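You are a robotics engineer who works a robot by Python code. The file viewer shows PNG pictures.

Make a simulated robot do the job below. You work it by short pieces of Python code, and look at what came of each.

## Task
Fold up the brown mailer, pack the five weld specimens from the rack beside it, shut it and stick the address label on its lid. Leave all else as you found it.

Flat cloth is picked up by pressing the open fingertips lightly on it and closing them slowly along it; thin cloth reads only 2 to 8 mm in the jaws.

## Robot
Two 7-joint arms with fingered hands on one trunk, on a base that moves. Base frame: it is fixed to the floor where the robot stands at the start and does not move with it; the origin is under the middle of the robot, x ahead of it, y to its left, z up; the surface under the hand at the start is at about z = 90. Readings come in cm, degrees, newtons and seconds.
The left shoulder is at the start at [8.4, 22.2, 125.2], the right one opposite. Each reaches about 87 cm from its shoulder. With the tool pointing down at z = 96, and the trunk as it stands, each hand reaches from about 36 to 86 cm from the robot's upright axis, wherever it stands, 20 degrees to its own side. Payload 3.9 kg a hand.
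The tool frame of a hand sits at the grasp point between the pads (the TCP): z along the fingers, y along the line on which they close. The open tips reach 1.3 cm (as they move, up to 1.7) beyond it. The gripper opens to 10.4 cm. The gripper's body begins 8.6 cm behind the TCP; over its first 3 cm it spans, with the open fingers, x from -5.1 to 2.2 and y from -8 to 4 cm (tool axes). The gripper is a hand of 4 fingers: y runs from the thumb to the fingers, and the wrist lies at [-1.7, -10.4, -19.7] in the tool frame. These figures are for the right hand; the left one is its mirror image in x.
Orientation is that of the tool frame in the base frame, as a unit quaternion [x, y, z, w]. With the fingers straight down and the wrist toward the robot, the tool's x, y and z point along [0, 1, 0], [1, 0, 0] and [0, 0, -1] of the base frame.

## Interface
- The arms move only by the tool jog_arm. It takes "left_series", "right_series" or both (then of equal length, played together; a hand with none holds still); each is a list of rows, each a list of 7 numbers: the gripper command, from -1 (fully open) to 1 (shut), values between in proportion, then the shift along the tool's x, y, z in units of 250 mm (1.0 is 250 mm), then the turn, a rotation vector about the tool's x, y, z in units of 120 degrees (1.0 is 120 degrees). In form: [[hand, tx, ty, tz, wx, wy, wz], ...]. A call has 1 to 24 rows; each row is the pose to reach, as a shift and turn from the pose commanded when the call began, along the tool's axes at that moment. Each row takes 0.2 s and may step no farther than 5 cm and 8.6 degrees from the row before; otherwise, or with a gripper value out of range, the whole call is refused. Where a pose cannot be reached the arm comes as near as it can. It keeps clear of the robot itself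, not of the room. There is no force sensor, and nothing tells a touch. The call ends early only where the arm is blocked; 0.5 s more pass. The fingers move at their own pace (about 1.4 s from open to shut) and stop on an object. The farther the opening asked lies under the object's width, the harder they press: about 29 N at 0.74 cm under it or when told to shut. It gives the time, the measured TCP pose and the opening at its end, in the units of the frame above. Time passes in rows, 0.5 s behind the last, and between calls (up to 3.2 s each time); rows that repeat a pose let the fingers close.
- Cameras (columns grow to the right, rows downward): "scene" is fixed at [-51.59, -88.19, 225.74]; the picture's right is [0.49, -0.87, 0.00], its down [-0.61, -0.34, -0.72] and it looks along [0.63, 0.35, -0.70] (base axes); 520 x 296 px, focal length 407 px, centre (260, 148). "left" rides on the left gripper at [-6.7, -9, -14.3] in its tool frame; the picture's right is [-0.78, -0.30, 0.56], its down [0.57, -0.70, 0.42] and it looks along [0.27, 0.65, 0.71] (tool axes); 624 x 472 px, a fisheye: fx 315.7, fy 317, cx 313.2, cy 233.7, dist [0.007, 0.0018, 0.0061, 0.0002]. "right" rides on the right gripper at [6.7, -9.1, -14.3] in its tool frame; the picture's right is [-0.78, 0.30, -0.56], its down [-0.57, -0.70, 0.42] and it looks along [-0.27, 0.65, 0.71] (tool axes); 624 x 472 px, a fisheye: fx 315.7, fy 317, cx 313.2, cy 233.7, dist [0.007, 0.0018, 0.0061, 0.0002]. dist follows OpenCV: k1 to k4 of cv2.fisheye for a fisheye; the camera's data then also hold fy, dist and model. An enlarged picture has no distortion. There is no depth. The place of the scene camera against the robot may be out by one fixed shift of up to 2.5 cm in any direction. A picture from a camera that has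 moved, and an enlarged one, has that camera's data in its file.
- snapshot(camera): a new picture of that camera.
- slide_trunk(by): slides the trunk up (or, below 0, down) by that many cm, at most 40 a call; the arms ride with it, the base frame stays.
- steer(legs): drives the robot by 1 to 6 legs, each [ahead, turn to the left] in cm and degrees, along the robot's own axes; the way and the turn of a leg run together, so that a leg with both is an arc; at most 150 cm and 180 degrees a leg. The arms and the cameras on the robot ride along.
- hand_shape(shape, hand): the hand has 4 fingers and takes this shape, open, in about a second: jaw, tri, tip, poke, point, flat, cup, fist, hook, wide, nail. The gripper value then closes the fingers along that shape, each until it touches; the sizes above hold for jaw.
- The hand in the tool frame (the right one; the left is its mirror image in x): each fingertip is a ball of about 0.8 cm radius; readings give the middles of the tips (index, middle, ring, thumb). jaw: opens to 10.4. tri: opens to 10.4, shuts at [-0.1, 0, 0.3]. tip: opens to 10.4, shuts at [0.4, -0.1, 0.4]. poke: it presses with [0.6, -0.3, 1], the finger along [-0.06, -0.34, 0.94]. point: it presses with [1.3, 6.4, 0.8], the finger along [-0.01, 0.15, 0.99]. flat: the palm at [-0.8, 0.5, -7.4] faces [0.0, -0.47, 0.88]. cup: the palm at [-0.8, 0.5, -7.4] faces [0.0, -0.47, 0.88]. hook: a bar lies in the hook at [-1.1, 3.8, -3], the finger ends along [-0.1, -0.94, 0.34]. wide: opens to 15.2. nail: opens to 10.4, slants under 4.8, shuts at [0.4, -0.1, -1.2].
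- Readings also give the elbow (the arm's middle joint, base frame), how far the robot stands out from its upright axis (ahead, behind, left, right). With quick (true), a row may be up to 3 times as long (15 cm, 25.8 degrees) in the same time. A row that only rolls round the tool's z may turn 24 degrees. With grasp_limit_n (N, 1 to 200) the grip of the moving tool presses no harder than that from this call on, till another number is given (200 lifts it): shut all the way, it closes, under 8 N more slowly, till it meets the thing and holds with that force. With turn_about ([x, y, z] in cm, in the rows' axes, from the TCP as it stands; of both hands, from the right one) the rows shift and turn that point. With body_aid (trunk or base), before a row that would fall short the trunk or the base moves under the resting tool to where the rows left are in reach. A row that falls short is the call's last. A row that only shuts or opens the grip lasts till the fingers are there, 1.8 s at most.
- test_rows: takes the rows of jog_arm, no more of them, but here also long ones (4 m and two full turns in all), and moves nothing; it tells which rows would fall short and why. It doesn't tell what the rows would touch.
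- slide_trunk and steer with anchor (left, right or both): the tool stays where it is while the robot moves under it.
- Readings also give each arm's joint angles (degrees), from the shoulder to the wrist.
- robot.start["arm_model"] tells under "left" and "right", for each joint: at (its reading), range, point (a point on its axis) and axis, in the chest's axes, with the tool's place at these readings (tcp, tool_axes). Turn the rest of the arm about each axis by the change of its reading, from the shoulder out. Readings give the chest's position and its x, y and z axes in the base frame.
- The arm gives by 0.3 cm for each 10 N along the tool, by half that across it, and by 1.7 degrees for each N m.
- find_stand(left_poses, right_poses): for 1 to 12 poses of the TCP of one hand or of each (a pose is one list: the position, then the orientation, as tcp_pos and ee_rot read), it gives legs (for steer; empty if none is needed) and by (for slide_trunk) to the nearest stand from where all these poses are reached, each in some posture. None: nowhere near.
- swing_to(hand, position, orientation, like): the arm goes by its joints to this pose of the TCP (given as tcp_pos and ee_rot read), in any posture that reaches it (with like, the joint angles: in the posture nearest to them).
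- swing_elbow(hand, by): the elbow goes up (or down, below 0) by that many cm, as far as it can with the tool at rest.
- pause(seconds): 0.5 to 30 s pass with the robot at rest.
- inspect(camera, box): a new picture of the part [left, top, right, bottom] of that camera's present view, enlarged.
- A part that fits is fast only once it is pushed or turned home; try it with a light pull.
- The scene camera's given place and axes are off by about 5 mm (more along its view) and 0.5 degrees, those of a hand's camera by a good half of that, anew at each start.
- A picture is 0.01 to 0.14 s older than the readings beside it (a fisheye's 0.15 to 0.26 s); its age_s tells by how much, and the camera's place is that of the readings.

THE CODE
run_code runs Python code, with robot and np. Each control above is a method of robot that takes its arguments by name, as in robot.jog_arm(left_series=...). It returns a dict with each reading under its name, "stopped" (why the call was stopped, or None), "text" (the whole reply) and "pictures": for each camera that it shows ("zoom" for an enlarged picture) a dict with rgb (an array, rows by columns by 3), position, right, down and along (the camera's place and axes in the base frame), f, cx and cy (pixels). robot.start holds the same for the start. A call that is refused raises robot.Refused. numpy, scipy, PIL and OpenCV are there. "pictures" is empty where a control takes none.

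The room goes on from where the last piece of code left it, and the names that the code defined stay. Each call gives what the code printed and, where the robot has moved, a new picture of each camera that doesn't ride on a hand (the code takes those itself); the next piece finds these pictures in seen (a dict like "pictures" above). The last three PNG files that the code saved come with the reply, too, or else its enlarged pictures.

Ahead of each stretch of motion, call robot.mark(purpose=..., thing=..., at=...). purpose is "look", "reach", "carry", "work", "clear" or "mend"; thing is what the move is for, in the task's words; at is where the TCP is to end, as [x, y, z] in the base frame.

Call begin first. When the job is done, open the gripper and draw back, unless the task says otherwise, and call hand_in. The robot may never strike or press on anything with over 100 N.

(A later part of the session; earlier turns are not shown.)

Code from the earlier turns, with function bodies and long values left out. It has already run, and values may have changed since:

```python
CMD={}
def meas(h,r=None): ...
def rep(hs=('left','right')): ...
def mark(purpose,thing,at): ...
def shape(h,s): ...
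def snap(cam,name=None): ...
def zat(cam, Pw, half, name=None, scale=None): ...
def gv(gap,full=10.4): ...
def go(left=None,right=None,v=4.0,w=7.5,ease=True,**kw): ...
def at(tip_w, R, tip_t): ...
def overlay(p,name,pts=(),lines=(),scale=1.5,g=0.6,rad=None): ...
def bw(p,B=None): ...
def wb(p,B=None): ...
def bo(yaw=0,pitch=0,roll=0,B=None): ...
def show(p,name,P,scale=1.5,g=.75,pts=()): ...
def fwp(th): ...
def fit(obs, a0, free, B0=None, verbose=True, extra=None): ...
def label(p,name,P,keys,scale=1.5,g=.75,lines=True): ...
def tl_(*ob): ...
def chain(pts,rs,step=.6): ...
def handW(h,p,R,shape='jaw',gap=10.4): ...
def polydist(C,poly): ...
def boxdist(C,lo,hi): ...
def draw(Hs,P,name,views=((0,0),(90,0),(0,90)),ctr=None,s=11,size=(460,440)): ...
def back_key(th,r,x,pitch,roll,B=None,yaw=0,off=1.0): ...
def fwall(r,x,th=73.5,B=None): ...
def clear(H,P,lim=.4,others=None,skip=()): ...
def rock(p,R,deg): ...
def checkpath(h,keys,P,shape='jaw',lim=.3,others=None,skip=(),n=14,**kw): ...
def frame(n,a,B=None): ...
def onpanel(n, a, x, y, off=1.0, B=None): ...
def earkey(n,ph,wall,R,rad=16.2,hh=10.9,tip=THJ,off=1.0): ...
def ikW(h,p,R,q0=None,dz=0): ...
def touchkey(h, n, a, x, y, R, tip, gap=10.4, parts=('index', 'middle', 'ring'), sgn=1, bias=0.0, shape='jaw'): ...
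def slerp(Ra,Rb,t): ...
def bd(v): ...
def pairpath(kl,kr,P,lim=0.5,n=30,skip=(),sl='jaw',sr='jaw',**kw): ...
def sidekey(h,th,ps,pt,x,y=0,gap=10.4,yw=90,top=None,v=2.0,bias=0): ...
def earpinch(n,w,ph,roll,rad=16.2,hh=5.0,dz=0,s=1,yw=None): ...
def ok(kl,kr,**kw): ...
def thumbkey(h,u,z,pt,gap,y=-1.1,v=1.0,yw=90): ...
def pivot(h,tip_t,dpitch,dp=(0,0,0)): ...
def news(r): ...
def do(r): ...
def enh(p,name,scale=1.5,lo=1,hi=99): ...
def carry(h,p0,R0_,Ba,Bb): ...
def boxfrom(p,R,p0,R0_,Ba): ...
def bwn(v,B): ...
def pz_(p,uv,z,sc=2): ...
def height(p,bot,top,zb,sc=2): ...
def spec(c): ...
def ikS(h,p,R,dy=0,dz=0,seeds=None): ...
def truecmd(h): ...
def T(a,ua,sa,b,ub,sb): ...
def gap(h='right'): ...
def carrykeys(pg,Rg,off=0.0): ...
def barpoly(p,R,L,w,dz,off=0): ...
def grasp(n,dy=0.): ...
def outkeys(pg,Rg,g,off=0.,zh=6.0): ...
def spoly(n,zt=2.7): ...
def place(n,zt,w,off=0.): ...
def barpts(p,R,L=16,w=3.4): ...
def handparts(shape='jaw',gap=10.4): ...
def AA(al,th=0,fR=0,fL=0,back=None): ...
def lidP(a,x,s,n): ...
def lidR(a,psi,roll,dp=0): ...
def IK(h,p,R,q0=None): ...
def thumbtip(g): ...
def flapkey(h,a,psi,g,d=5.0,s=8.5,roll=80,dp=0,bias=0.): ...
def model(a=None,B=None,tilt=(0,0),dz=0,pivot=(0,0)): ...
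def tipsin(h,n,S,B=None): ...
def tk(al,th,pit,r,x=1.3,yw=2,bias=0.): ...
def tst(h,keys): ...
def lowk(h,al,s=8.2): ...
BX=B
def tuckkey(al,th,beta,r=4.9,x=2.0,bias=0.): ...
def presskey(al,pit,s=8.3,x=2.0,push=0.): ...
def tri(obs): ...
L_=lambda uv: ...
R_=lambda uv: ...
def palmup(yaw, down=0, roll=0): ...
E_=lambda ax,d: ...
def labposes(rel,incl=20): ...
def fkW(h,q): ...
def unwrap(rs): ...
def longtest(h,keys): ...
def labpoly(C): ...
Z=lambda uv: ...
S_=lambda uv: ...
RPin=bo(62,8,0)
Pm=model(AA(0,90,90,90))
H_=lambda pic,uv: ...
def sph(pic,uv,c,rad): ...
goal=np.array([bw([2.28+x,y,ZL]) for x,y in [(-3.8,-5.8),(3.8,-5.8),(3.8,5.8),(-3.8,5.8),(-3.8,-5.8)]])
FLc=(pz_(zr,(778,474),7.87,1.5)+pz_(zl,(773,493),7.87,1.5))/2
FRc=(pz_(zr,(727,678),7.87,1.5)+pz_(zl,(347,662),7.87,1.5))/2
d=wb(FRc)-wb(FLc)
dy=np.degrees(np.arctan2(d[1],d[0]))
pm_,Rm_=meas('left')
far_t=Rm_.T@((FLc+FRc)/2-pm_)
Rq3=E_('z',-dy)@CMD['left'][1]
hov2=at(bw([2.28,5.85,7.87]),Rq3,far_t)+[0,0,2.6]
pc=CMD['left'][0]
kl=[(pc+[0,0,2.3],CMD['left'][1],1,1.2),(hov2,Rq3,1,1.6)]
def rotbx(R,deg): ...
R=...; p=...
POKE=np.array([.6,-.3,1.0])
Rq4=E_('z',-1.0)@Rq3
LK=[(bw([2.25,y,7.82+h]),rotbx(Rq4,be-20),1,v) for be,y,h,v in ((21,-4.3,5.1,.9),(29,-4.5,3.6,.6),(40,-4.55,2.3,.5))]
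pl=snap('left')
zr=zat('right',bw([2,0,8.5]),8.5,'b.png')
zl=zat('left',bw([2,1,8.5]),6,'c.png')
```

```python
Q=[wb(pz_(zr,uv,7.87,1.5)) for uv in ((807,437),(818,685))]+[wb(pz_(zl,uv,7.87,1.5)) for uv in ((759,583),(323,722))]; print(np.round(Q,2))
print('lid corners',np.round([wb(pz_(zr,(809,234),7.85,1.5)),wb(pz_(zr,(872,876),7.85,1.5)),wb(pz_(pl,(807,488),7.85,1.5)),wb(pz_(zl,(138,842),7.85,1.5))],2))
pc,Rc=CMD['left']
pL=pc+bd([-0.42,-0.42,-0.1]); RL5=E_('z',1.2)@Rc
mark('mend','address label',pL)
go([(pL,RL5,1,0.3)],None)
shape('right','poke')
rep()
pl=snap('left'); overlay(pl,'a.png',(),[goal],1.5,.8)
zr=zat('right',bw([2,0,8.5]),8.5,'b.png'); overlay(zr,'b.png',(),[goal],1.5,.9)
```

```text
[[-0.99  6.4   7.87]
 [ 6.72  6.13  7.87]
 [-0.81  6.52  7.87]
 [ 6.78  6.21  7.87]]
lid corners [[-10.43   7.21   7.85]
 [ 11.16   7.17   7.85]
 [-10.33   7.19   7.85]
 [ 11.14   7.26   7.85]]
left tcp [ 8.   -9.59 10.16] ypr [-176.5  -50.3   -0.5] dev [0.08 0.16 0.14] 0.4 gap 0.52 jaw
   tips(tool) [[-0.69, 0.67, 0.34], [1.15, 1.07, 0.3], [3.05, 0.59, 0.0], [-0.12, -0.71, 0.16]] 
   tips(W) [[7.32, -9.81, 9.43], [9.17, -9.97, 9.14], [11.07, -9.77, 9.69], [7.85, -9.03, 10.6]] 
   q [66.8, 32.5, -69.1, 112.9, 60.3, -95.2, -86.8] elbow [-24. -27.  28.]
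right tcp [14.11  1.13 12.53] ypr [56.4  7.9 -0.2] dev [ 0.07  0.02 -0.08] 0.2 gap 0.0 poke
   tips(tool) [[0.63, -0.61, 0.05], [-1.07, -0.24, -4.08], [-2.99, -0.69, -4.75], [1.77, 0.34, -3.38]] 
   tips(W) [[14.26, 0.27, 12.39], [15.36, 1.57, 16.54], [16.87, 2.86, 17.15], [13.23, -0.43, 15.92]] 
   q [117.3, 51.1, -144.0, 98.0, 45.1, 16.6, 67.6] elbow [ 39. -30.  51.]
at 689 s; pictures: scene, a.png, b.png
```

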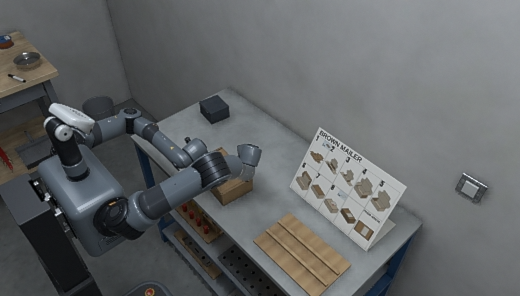

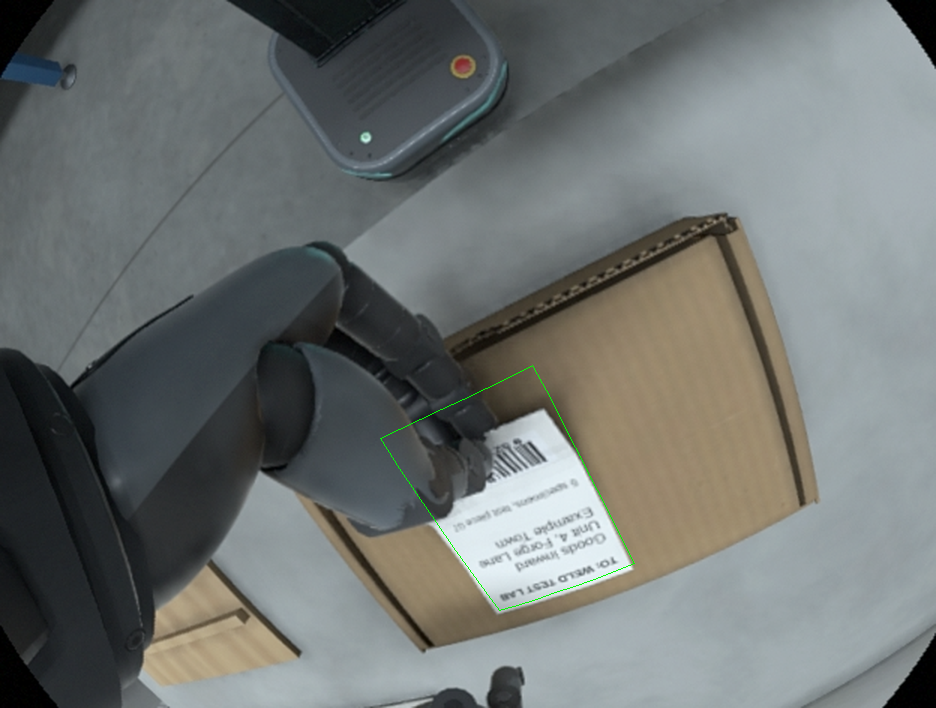

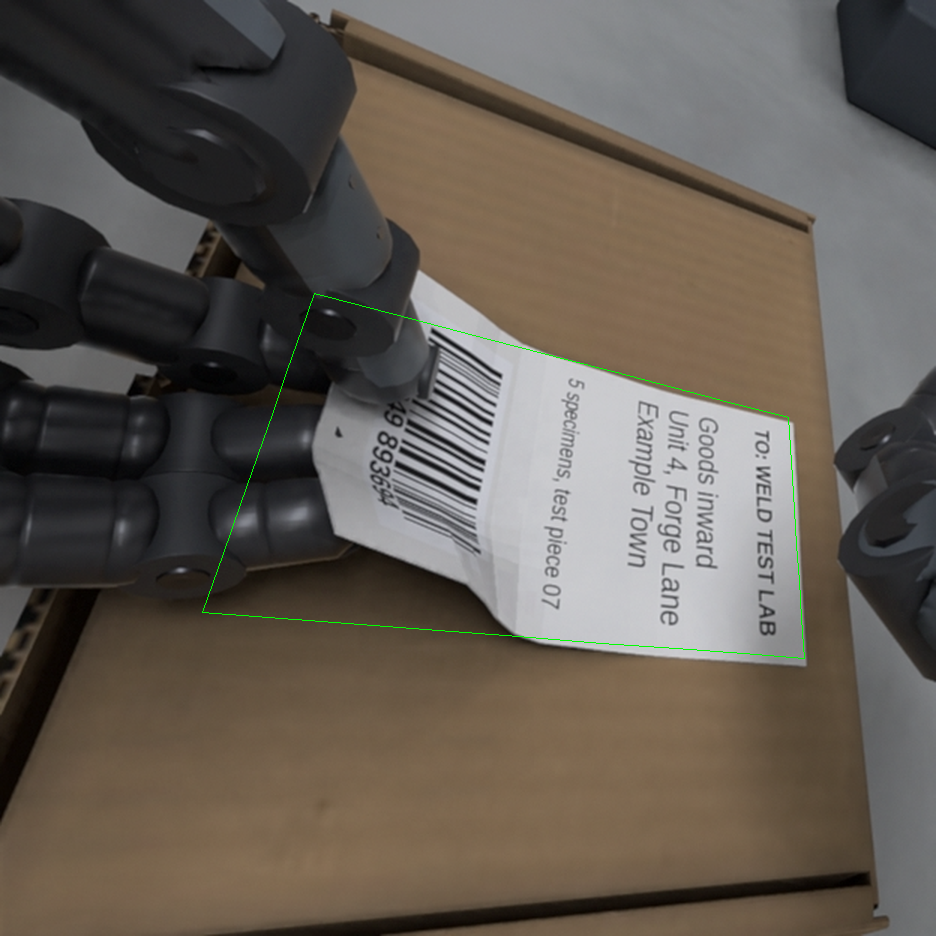

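```python
PB=np.array([.63,-.61,.05]); Rk=bo(88,30,0); LX=2.35
def pk(x,y,h,R=None): return at(bw([LX+x,y,7.87+.8+h]),Rk if R is None else R,PB)
kr=[(pk(1.2,4.3,2.0),slerp(RPin,Rk,.8),None,2.0),(pk(0,3.9,.7),Rk,None,1.2),(pk(0,3.9,-.55),Rk,None,.5)]
k2=[(pk(0,3.8,.6),Rk,None,.8),(pk(0,1.4,1.0),Rk,None,1.2),(pk(0,1.2,-.6),Rk,None,.5)]
ok(None,kr+k2)
mark('work','press the address label down',kr[-1][0])
go(None,kr,w=6)
rep(['right'])
zl=zat('left',bw([2,1,8.5]),6,'c.png'); overlay(zl,'c.png',(),[goal],1.5,.9)
mark('work','press the address label down',k2[-1][0])
go(None,k2)
rep()
pl=snap('left'); overlay(pl,'a.png',(),[goal],1.5,.8)
pr=snap('right'); overlay(pr,'b.png',(),[goal],1.5,.9)
```

```text
right tcp [ 8.81 -0.28  8.85] ypr [82.2 30.2 -0. ] dev [-0.1   0.    0.38] 0.3 gap 0.0 poke
   tips(tool) [[0.61, -1.13, -0.2], [-1.12, -0.32, -4.48], [-3.08, -0.74, -5.37], [1.82, 0.1, -3.41]] 
   tips(W) [[9.79, -1.03, 8.45], [11.47, 0.48, 12.56], [12.54, 2.31, 13.12], [10.18, -2.31, 11.85]] 
   q [90.7, 49.5, -124.9, 80.3, 37.9, 44.6, 48.1] elbow [ 41. -27.  39.]
left tcp [ 8.   -9.59 10.15] ypr [-176.8  -50.3   -0.7] dev [0.08 0.16 0.13] 0.3 gap 0.19 jaw
   tips(tool) [[-0.66, 0.73, 0.37], [1.13, 0.9, 0.38], [3.02, 0.32, 0.02], [-0.04, -0.61, 0.21]] 
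   tips(W) [[7.35, -9.82, 9.36], [9.14, -9.8, 9.21], [11.03, -9.59, 9.87], [7.93, -9.05, 10.49]] 
   q [66.8, 32.5, -69.2, 112.8, 60.3, -95.2, -86.8] elbow [-24. -26.  28.]
right tcp [ 8.78 -2.86  8.91] ypr [82.3 30.1 -0.1] dev [0.14 0.11 0.49] 0.2 gap 0.0 poke
   tips(tool) [[0.56, -1.47, -0.26], [-1.12, -0.32, -4.48], [-3.08, -0.74, -5.37], [1.82, 0.1, -3.41]] 
   tips(W) [[10.1, -3.6, 8.4], [11.44, -2.09, 12.62], [12.51, -0.26, 13.19], [10.15, -4.88, 11.91]] 
   q [90.6, 54.1, -123.2, 88.5, 36.8, 40.1, 45.8] elbow [ 43. -28.  40.]
at 693 s; pictures: scene, c.png, a.png, b.png
```

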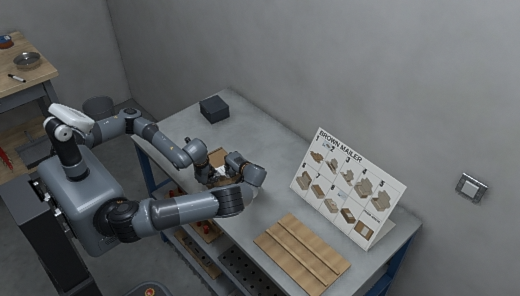

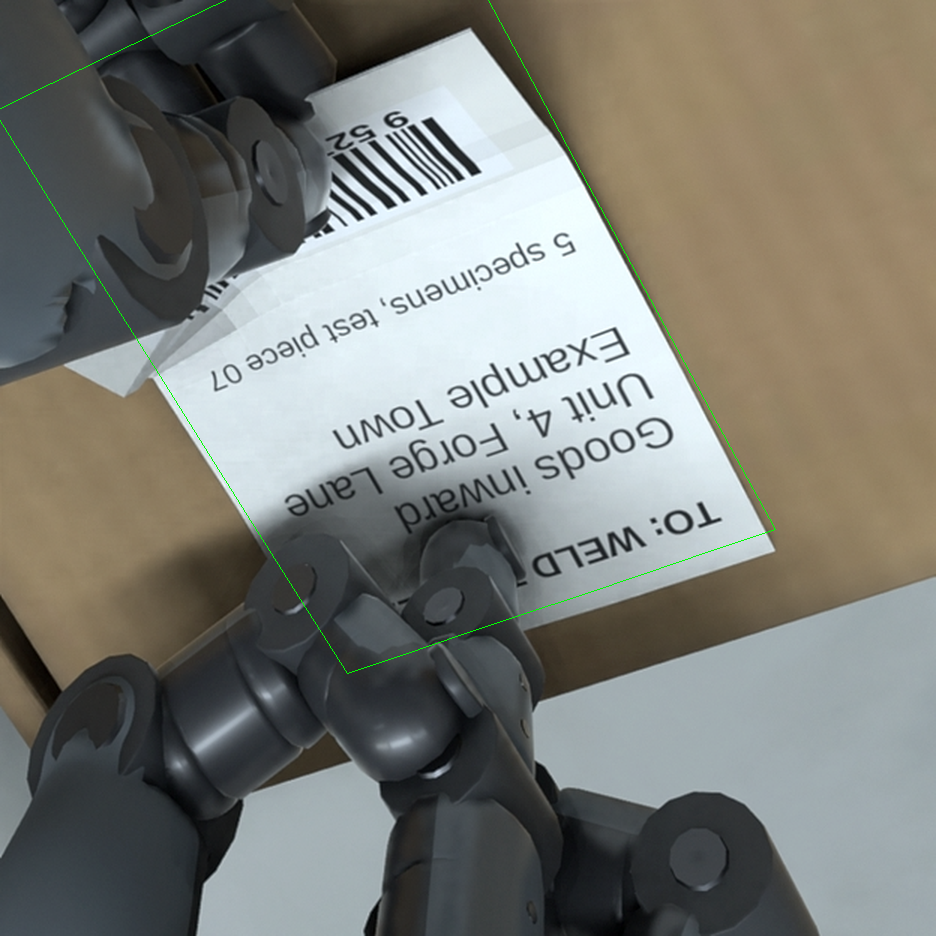

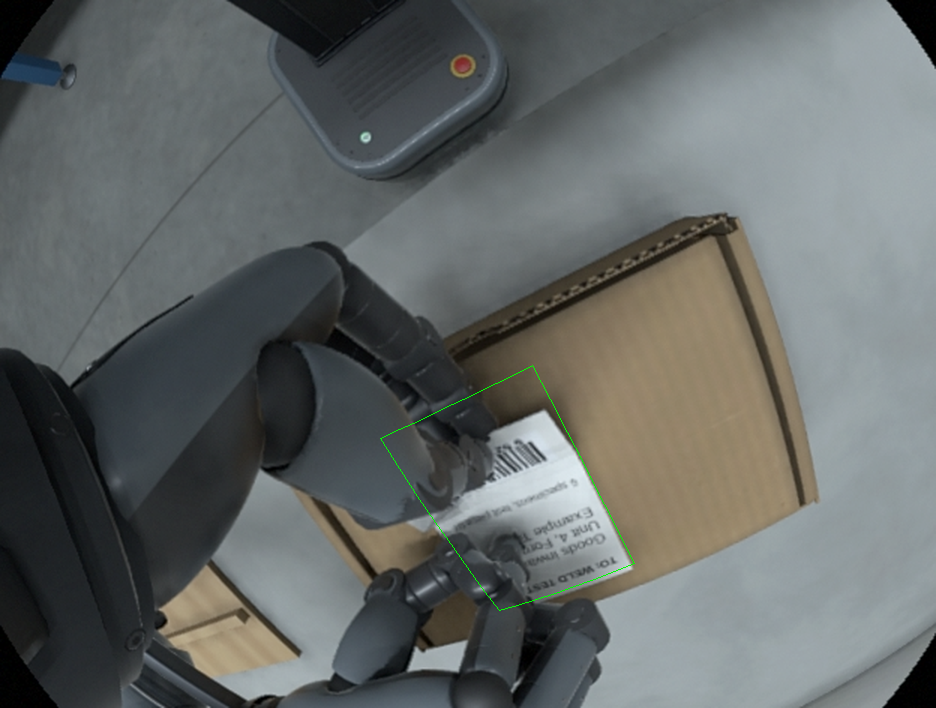

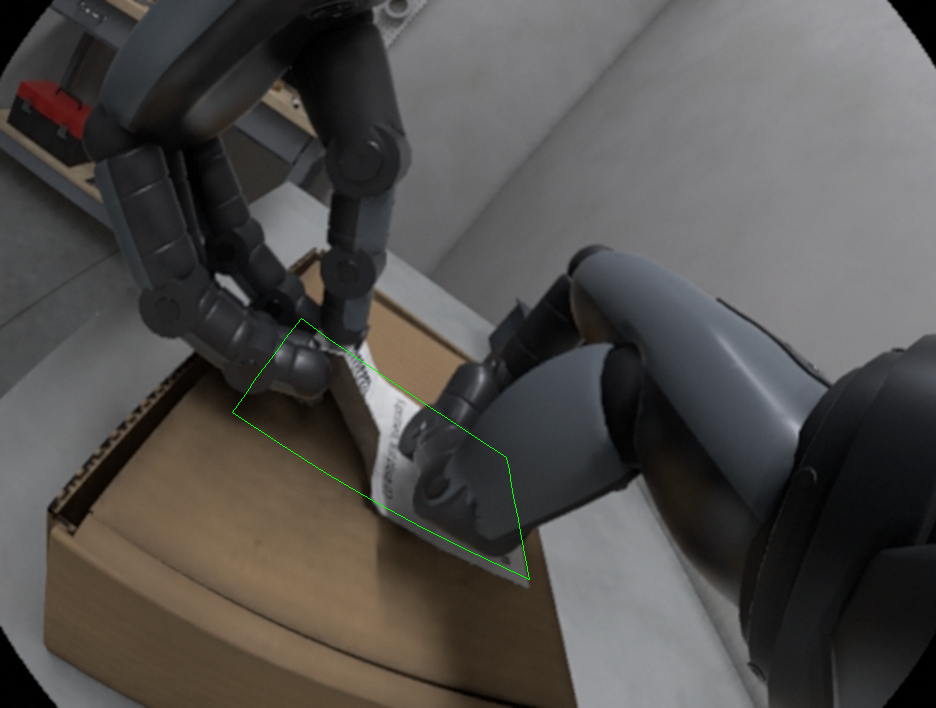

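```python
pc,Rc=CMD['left']
po=pc+Rc@[0,-1.0,0]
print(clear(handW('left',po,Rc,'jaw',2.4),Pm,1.0))
mark('clear','address label',po+bd([0,-1.2,0]))
go([(po,Rc,gv(2.4),0.5)],None)
rep(['left'])
pl=snap('left'); overlay(pl,'c.png',(),[goal],1.5,.8)
go([(po+bd([0,-1.2,0]),Rc,None,0.3)],None)
rep()
zl=zat('left',bw([2,-2,8.5]),6,'a.png'); overlay(zl,'a.png',(),[goal],1.5,.9)
zr=zat('right',bw([2.5,-3.5,9]),5,'b.png'); overlay(zr,'b.png',(),[goal],1.5,.7)
```

```text
index-lid 0.5; index-tuck 0.9; middle-front 0.7; middle-lid 0.4; middle-tuck 0.5; ring-lid 0.6; ring-tuck 0.9
left tcp [ 8.08 -9.04 10.92] ypr [-176.8  -50.3   -0.7] dev [0.19 0.07 0.13] 0.3 gap 1.16 jaw
   tips(tool) [[-0.8, 1.22, 0.42], [1.04, 1.6, 0.37], [3.07, 0.88, 0.01], [-0.07, -1.11, 0.23]] 
   tips(W) [[7.3, -9.55, 9.72], [9.15, -9.71, 9.44], [11.17, -9.39, 10.21], [7.96, -8.16, 11.63]] 
   q [67.5, 32.5, -68.3, 112.0, 61.3, -95.5, -87.7] elbow [-24. -26.  28.]
left tcp [  7.77 -10.28  10.76] ypr [-176.7  -50.4   -0.7] dev [-0.01  0.03 -0.03] 0.3 gap 2.44 jaw
   tips(tool) [[-0.83, 1.91, 0.43], [1.08, 2.04, 0.41], [3.14, 2.01, -0.02], [-0.04, -2.03, 0.24]] 
   tips(W) [[6.99, -11.22, 9.02], [8.9, -11.19, 8.92], [10.98, -11.36, 9.2], [7.64, -8.8, 12.17]] 
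   q [66.9, 33.1, -68.4, 114.6, 61.0, -96.3, -86.0] elbow [-24. -27.  28.]
right tcp [ 8.59 -2.82  8.49] ypr [82.3 30.1 -0.1] dev [-0.05  0.15  0.07] 0.2 gap 0.0 poke
   tips(tool) [[0.71, 0.07, 0.34], [-1.12, -0.32, -4.48], [-3.08, -0.74, -5.37], [0.7, -0.36, -3.94]] 
   tips(W) [[8.27, -3.49, 8.23], [11.25, -2.05, 12.2], [12.31, -0.22, 12.77], [10.76, -3.83, 11.72]] 
   q [90.1, 53.8, -123.1, 88.2, 37.0, 40.0, 45.4] elbow [ 43. -28.  40.]
at 696 s; pictures: scene, c.png, a.png, b.png
```

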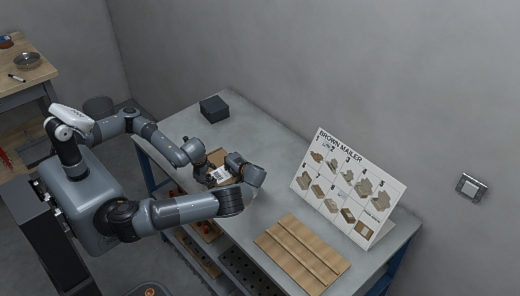

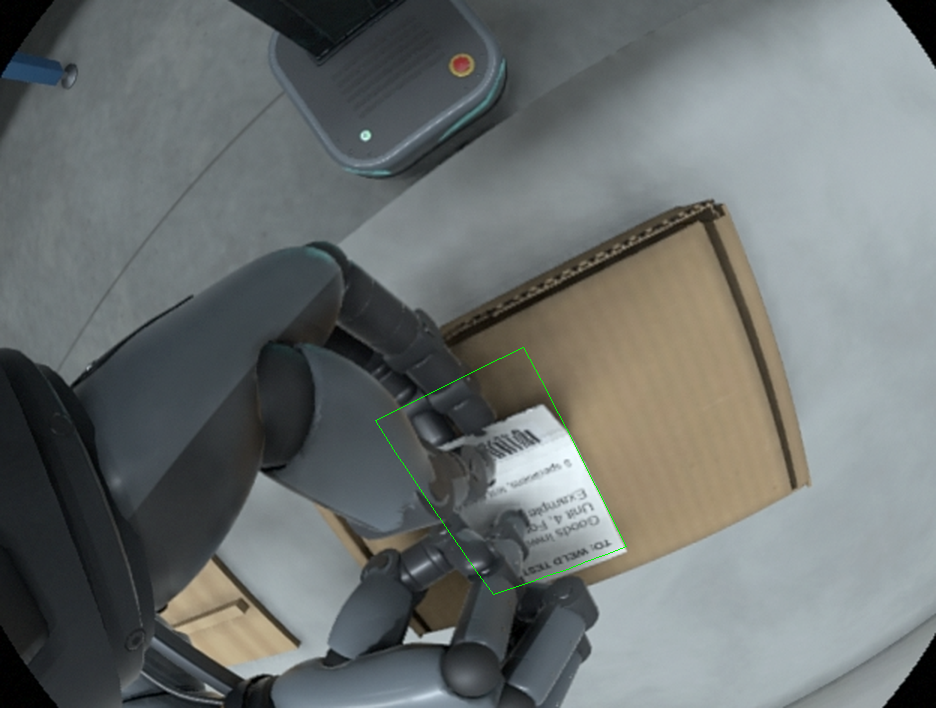

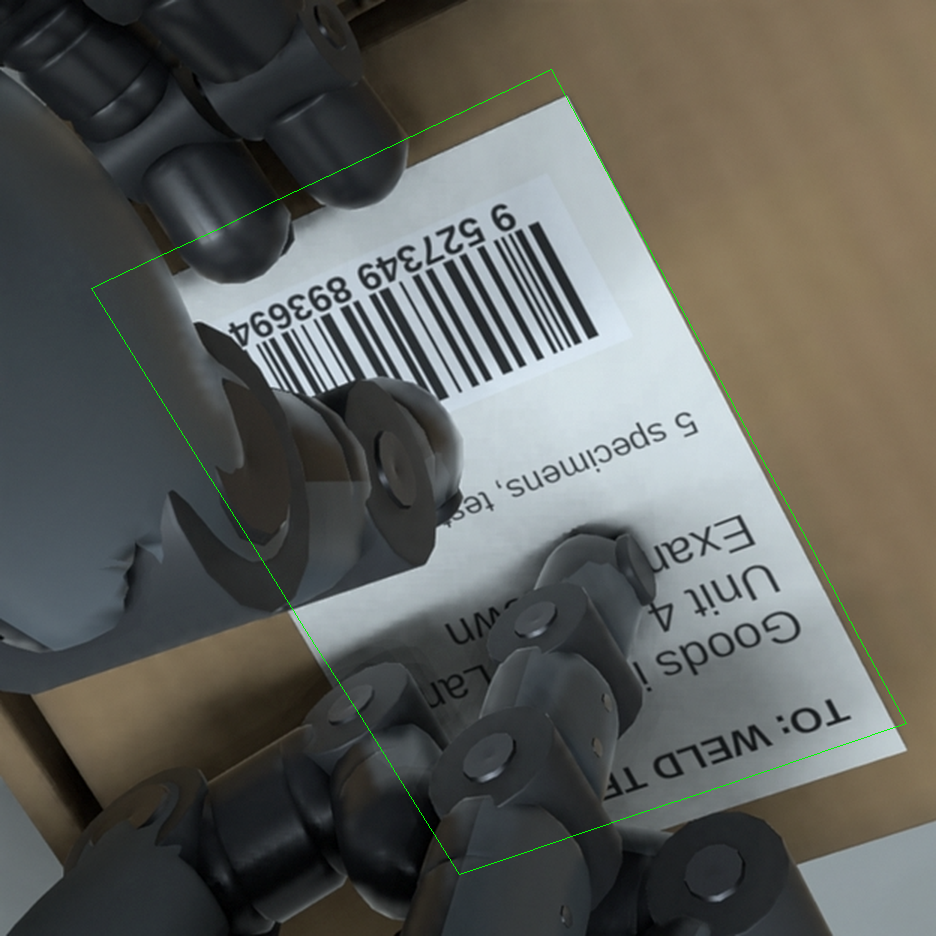

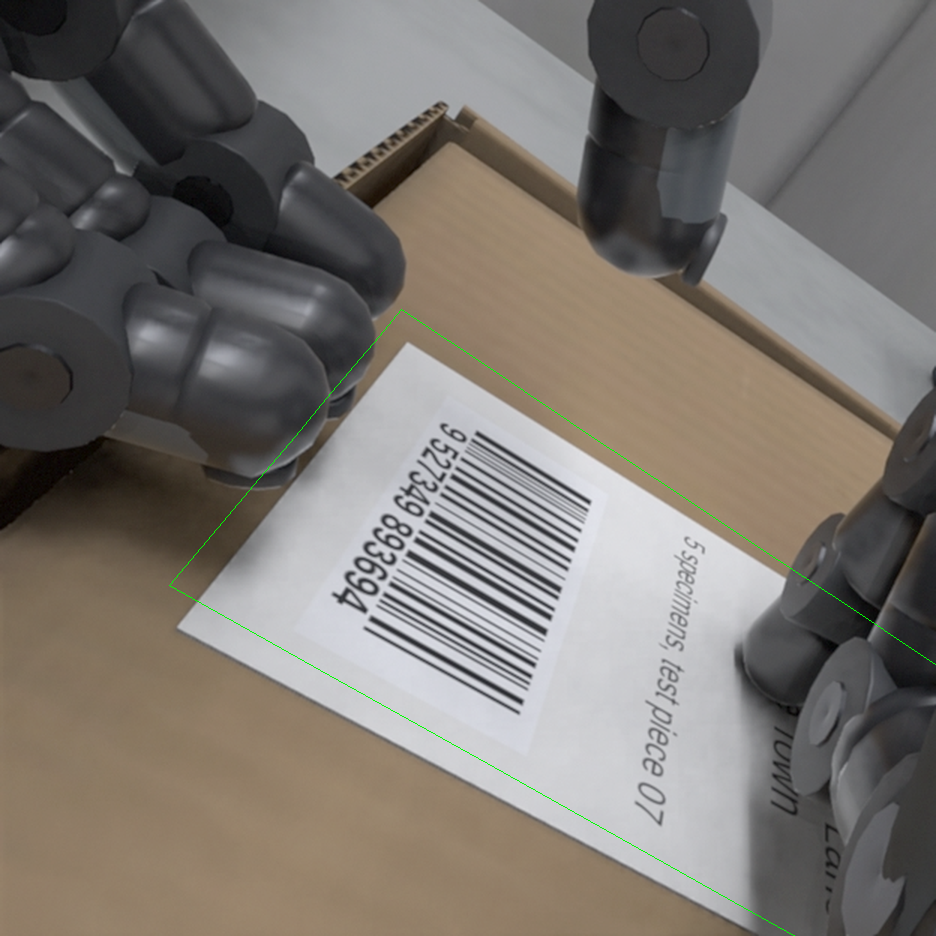

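```python
X,r=tri([H_(zl,(567,97)),H_(zr,(407,343))]); print('NL',np.round(wb(X),2),r)
pl=snap('left'); pr=snap('right')
pc,Rc=CMD['left']
Rout=rotbx(Rc,8); pout=bw([-14,-9.5,19])
kl=[(pc+bd([-.3,-1.8,1.2]),Rc,None,1.5),(pc+bd([-5,-3.2,5]),Rc,gv(5),3.0),(pout,E_('z',-15)@Rout,gv(7))]
checkpath('left',kl,Pm,'jaw',lim=.8,n=25,others=handW('right',*meas('right'),'jaw',0))
ok(kl,None)
mark('clear','address label',pout)
go(kl,None)
rep()
pl=snap('left'); overlay(pl,'a.png',(),[goal,Pm['lid']],1.5,.8)
pr=snap('right'); overlay(pr,'b.png',(),[goal,Pm['lid']],1.5,.8)
zs=zat('scene',bw([0,0,7]),11,'c.png'); overlay(zs,'c.png',(),[goal],2,.9)
```

```text
NL [-1.46 -5.36  7.49] [0.11 0.11]
  left t=0.00 [ 1.7 -5.5 10.8] index-lid 0.5; index-tuck 0.5; middle-front 0.6; middle-lid 0.4; middle-tuck 0.5; ring-lid 0.6; ring-tuck 0.7
  left t=0.04 [ 1.8 -5.9 10.9] index-lid 0.6; index-tuck 0.6; middle-front 0.7; middle-lid 0.5; middle-tuck 0.6; ring-lid 0.8
  left t=0.08 [ 1.7 -6.3 11.1] middle-lid 0.7; middle-tuck 0.7
left tcp [ -8.23 -12.82  19.08] ypr [167.4 -42.4  -2.2] dev [ 0.05 -0.13  0.08] 0.5 gap 7.04 jaw
   tips(tool) [[-1.08, 4.2, 0.43], [1.07, 4.15, 0.35], [3.2, 4.34, -0.03], [0.17, -4.33, 0.31]] 
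   tips(W) [[-9.92, -15.35, 15.96], [-7.81, -15.78, 15.99], [-5.79, -16.58, 16.08], [-7.33, -9.52, 21.76]] 
   q [61.6, 66.9, -48.7, 133.3, 87.4, -98.4, -113.9] elbow [-38. -34.  35.]
right tcp [ 8.65 -2.83  8.56] ypr [82.3 30.1 -0.1] dev [0.01 0.14 0.14] 0.2 gap 0.0 poke
   tips(tool) [[0.69, 0.02, 0.24], [-1.12, -0.32, -4.48], [-3.08, -0.74, -5.37], [0.75, -0.44, -4.09]] 
   tips(W) [[8.42, -3.5, 8.36], [11.3, -2.07, 12.27], [12.37, -0.23, 12.84], [10.96, -3.91, 11.88]] 
   q [90.1, 53.7, -123.1, 88.2, 37.0, 40.0, 45.4] elbow [ 43. -29.  40.]
at 698 s; pictures: scene, a.png, b.png, c.png
```

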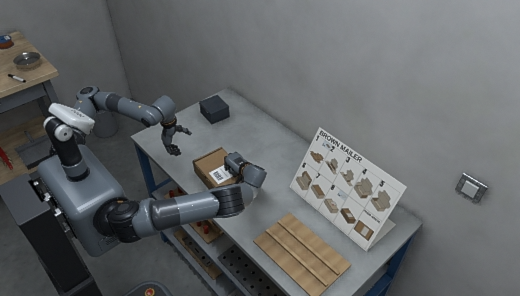

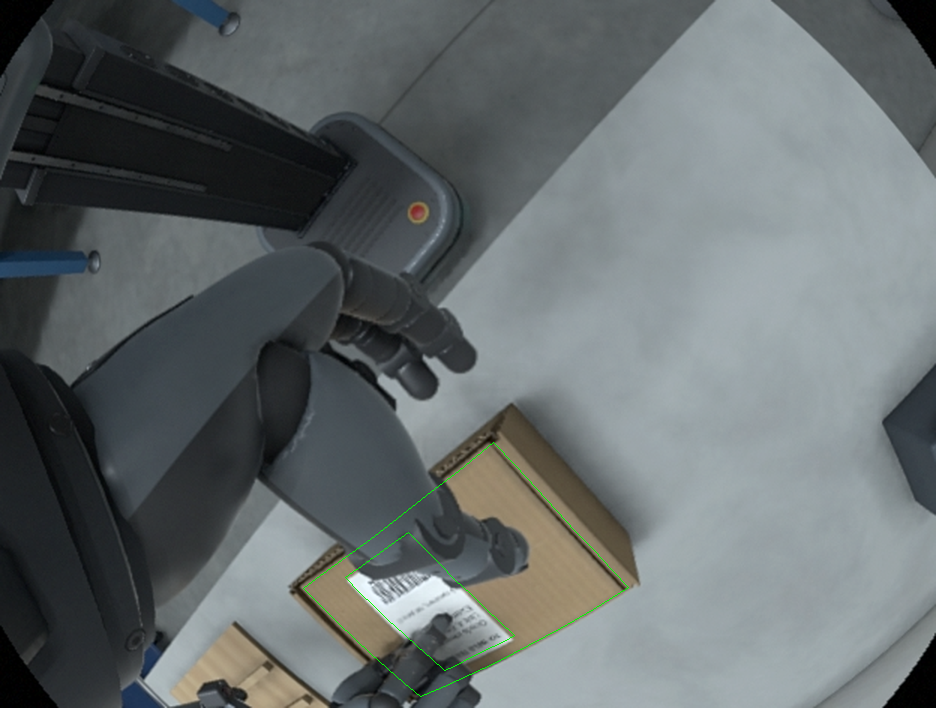

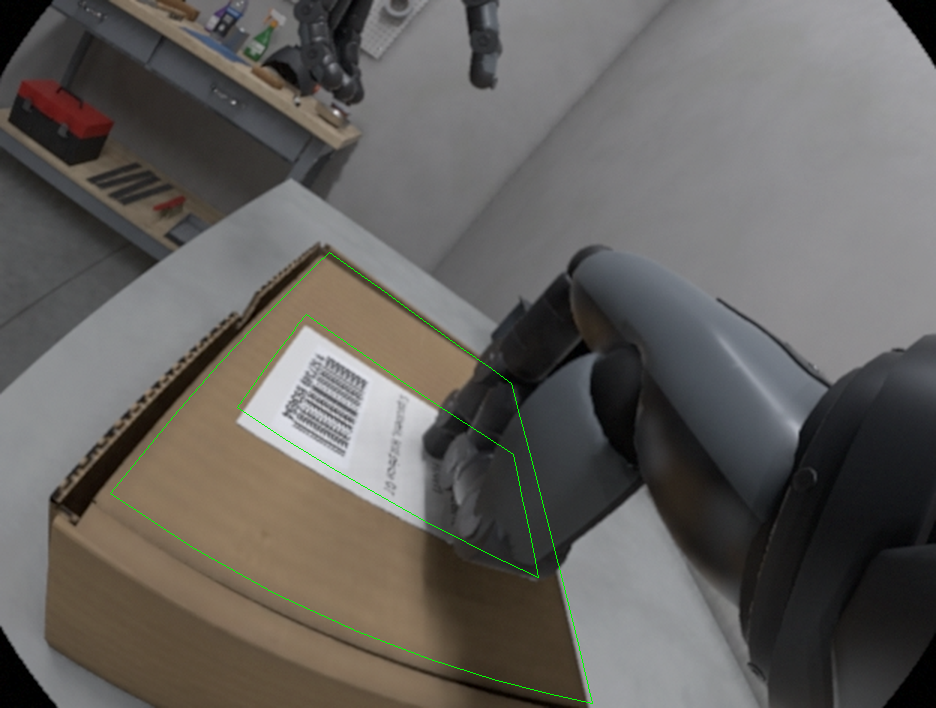

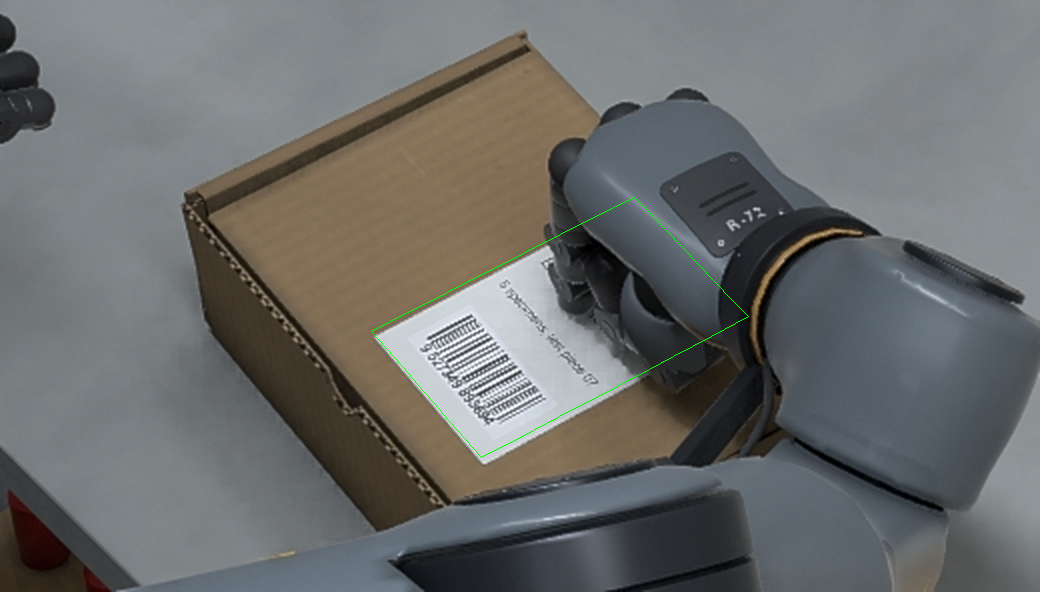

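```python
PB=np.array([.70,.03,.28])
def pk(x,y,h,R=None): return at(bw([LX+x,y,7.85-.026*(7.3-y)+.8+h]),Rk if R is None else R,PB)
print(np.round(wb(CMD['right'][0]+Rk@PB),2))
zs0=zat('scene',bw([2.3,-4,7.5]),4,'a.png')
kr=[(pk(-.3,0.9,-.45),Rk,None,.4),(pk(0,-0.6,-.45),Rk,None,.5)]
mark('work','smooth the address label',kr[-1][0])
go(None,kr)
rep(['right'])
zs1=zat('scene',bw([2.3,-4,7.5]),4,'b.png')
```

```text
[1.68 1.15 8.19]
right tcp [ 9.04 -4.67  8.56] ypr [82.3 30.2 -0.2] dev [-0.1   0.11  0.34] 0.3 gap 0.0 poke
   tips(tool) [[0.7, -0.27, 0.21], [-1.12, -0.32, -4.48], [-3.08, -0.74, -5.37], [0.6, -0.22, -4.03]] 
   tips(W) [[9.07, -5.38, 8.24], [11.69, -3.92, 12.28], [12.76, -2.09, 12.84], [11.15, -5.58, 11.93]] 
   q [89.8, 57.1, -122.4, 93.1, 36.3, 38.0, 43.7] elbow [ 44. -29.  40.]
at 700 s; pictures: scene, a.png, b.png
```

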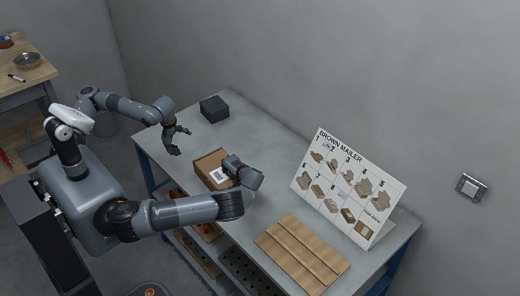

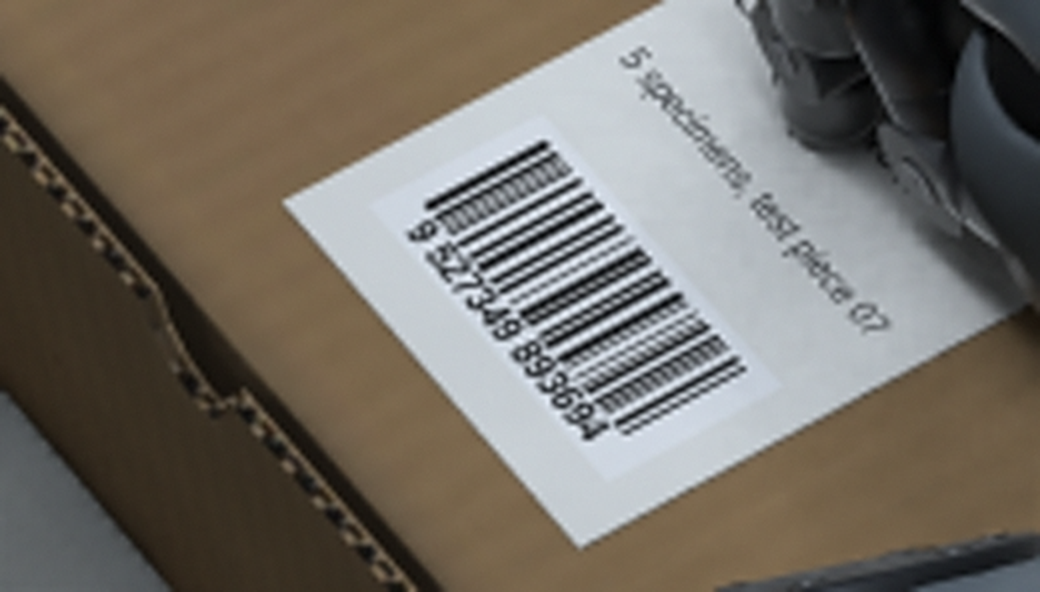

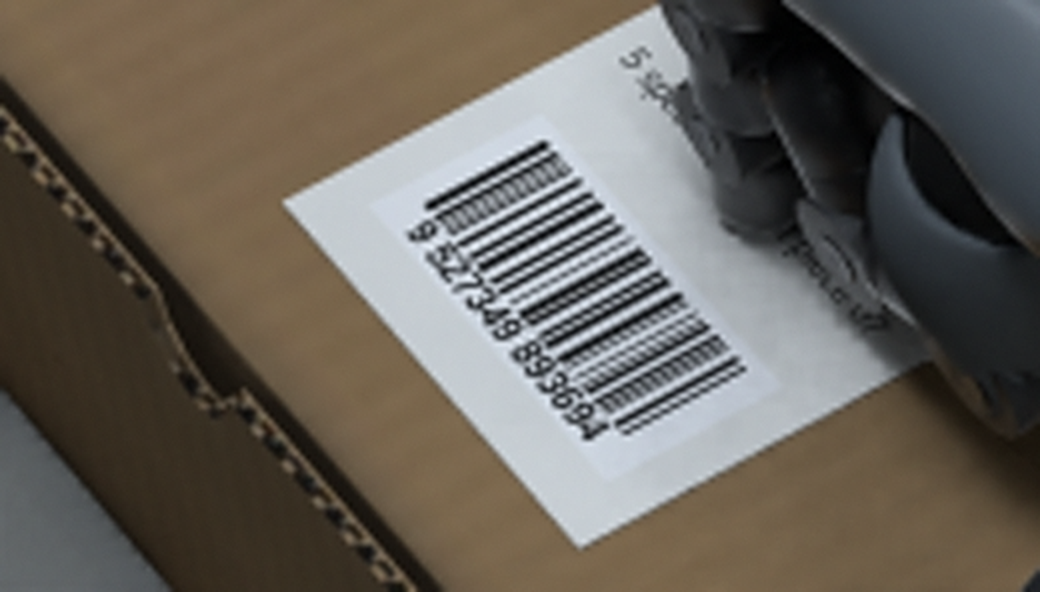

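```python
pts=[(0,-4.5),(2.6,-4.6),(2.7,0),(2.6,5.1),(0,5.1),(-2.8,5.1),(-2.9,0),(-2.8,-4.6),(-0.8,-4.6)]
kr=[(pk(x,y,-.45),Rk,None,.65) for x,y in pts]
ok(None,kr)
mark('work','smooth the address label',kr[-1][0])
go(None,kr[:4]); rep(['right'])
zs1=zat('scene',bw([2.3,-4,7.5]),4,'a.png')
go(None,kr[4:]); rep(['right'])
zs2=zat('scene',bw([0,0,7]),11,'c.png'); overlay(zs2,'c.png',(),[goal],2,.9)
zl=zat('left',bw([2,1,7.7]),9,'b.png'); overlay(zl,'b.png',(),[goal],1.5,.9)
```

```text
right tcp [12.17  0.4   8.81] ypr [82.3 30.1  0.2] dev [-0.12 -0.23  0.44] 0.2 gap 0.0 poke
   tips(tool) [[0.59, -0.68, 0.04], [-1.12, -0.32, -4.48], [-3.08, -0.74, -5.37], [0.72, -0.43, -4.01]] 
   tips(W) [[12.65, -0.26, 8.44], [14.82, 1.18, 12.52], [15.88, 3.02, 13.08], [14.44, -0.62, 12.07]] 
   q [90.0, 51.0, -126.6, 76.8, 36.1, 49.5, 49.5] elbow [ 42. -28.  39.]
right tcp [ 7.72 -8.66  8.46] ypr [82.2 30.4  0. ] dev [-0.23  0.03  0.34] 0.4 gap 0.0 poke
   tips(tool) [[0.56, -0.48, -0.05], [-1.12, -0.32, -4.48], [-3.08, -0.74, -5.37], [0.62, -0.27, -3.98]] 
   tips(W) [[8.08, -9.27, 8.26], [10.39, -7.89, 12.16], [11.46, -6.06, 12.72], [9.86, -9.58, 11.76]] 
   q [87.9, 61.4, -119.6, 103.3, 37.0, 31.2, 39.1] elbow [ 46. -31.  40.]
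at 713 s; pictures: scene, a.png, c.png, b.png
```

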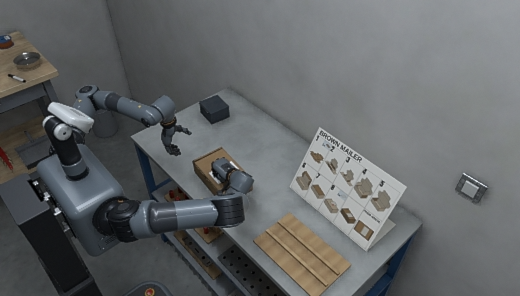

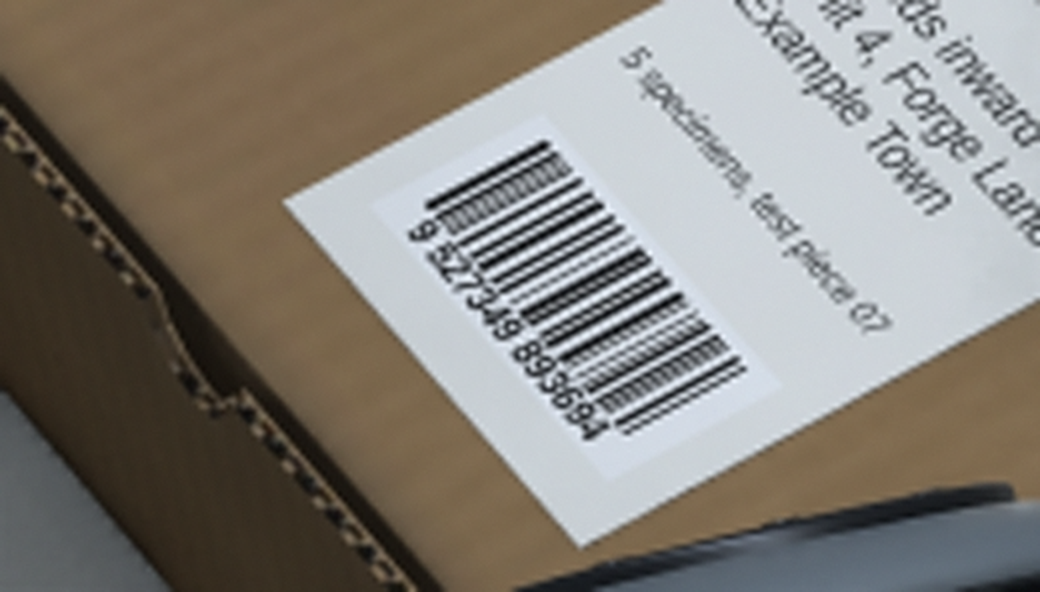

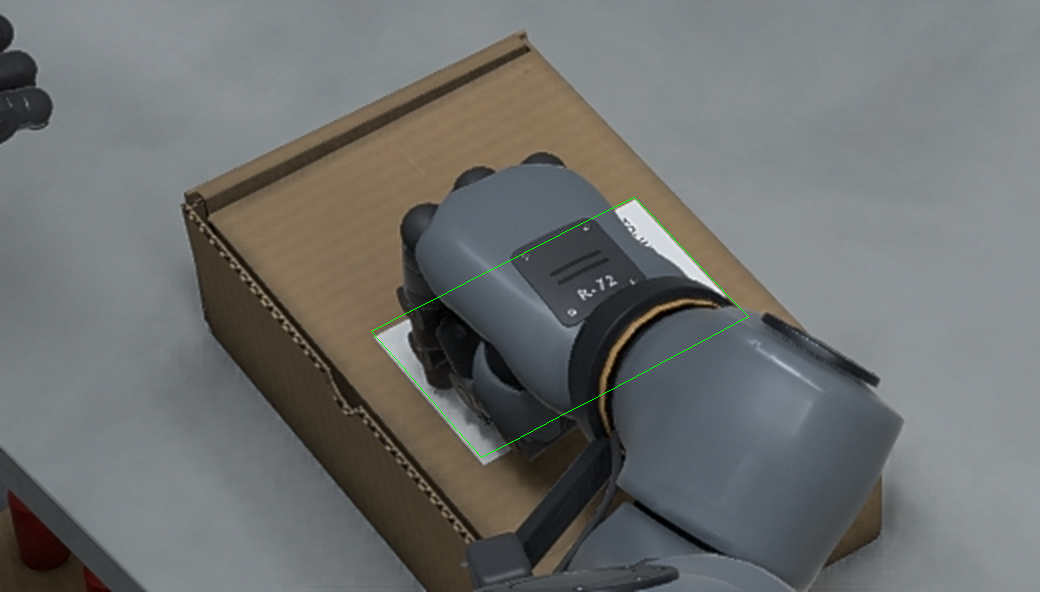

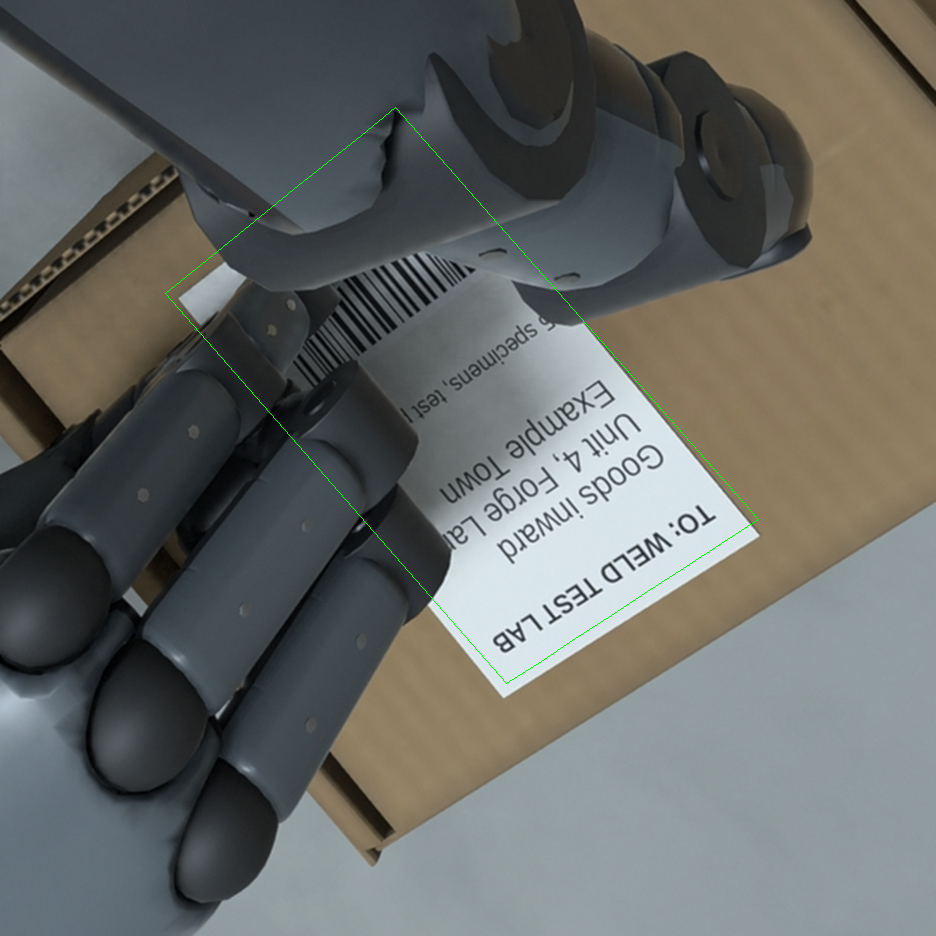

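```python
pc,Rc=CMD['right']
pend=np.array([27.,-11.,22.]); Rend=bo(70,18,0)
kr=[(pc+[0.3,0,2.5],Rc,None,1.5),(pc+[6,-0.5,9],slerp(Rc,Rend,.4),None,3.5),(pend,Rend)]
checkpath('right',kr,Pm,'jaw',lim=.0,n=10,skip=('lid','tuck','front'))
ok(None,kr)
mark('clear','brown mailer',pend)
go(None,kr)
shape('right','jaw')
rep()
zs=zat('scene',bw([0,0,5]),12,'a.png'); show(zs,'a.png',{},2,.8)
pr=snap('right'); show(pr,'b.png',{},g=.7)
pl=snap('left'); show(pl,'c.png',{},g=.7)
```

```text
left tcp [ -8.18 -12.69  19.06] ypr [167.3 -42.4  -2.4] dev [0.1  0.   0.06] 0.5 gap 7.04 jaw
   tips(tool) [[-1.08, 4.2, 0.43], [1.07, 4.15, 0.35], [3.2, 4.34, -0.03], [0.17, -4.33, 0.31]] 
   tips(W) [[-9.87, -15.22, 15.94], [-7.76, -15.65, 15.97], [-5.75, -16.45, 16.06], [-7.28, -9.39, 21.75]] 
   q [62.6, 67.4, -49.5, 133.3, 87.9, -97.9, -113.7] elbow [-38. -34.  35.]
right tcp [ 26.95 -10.89  21.99] ypr [64.2 18.  -0.2] dev [-0.05  0.11 -0.01] 0.3 gap 9.15 jaw
   tips(tool) [[1.2, 5.38, 0.41], [-1.13, 5.28, 0.38], [-3.43, 4.95, 0.34], [0.05, -5.71, 0.21]] 
   tips(W) [[21.7, -9.69, 23.26], [22.81, -7.64, 23.26], [24.11, -5.71, 23.21], [31.76, -13.27, 20.03]] 
   q [112.3, 100.4, -130.2, 112.0, -13.4, 37.2, 93.6] elbow [ 54. -47.  47.]
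at 716 s; pictures: scene, a.png, b.png, c.png
```

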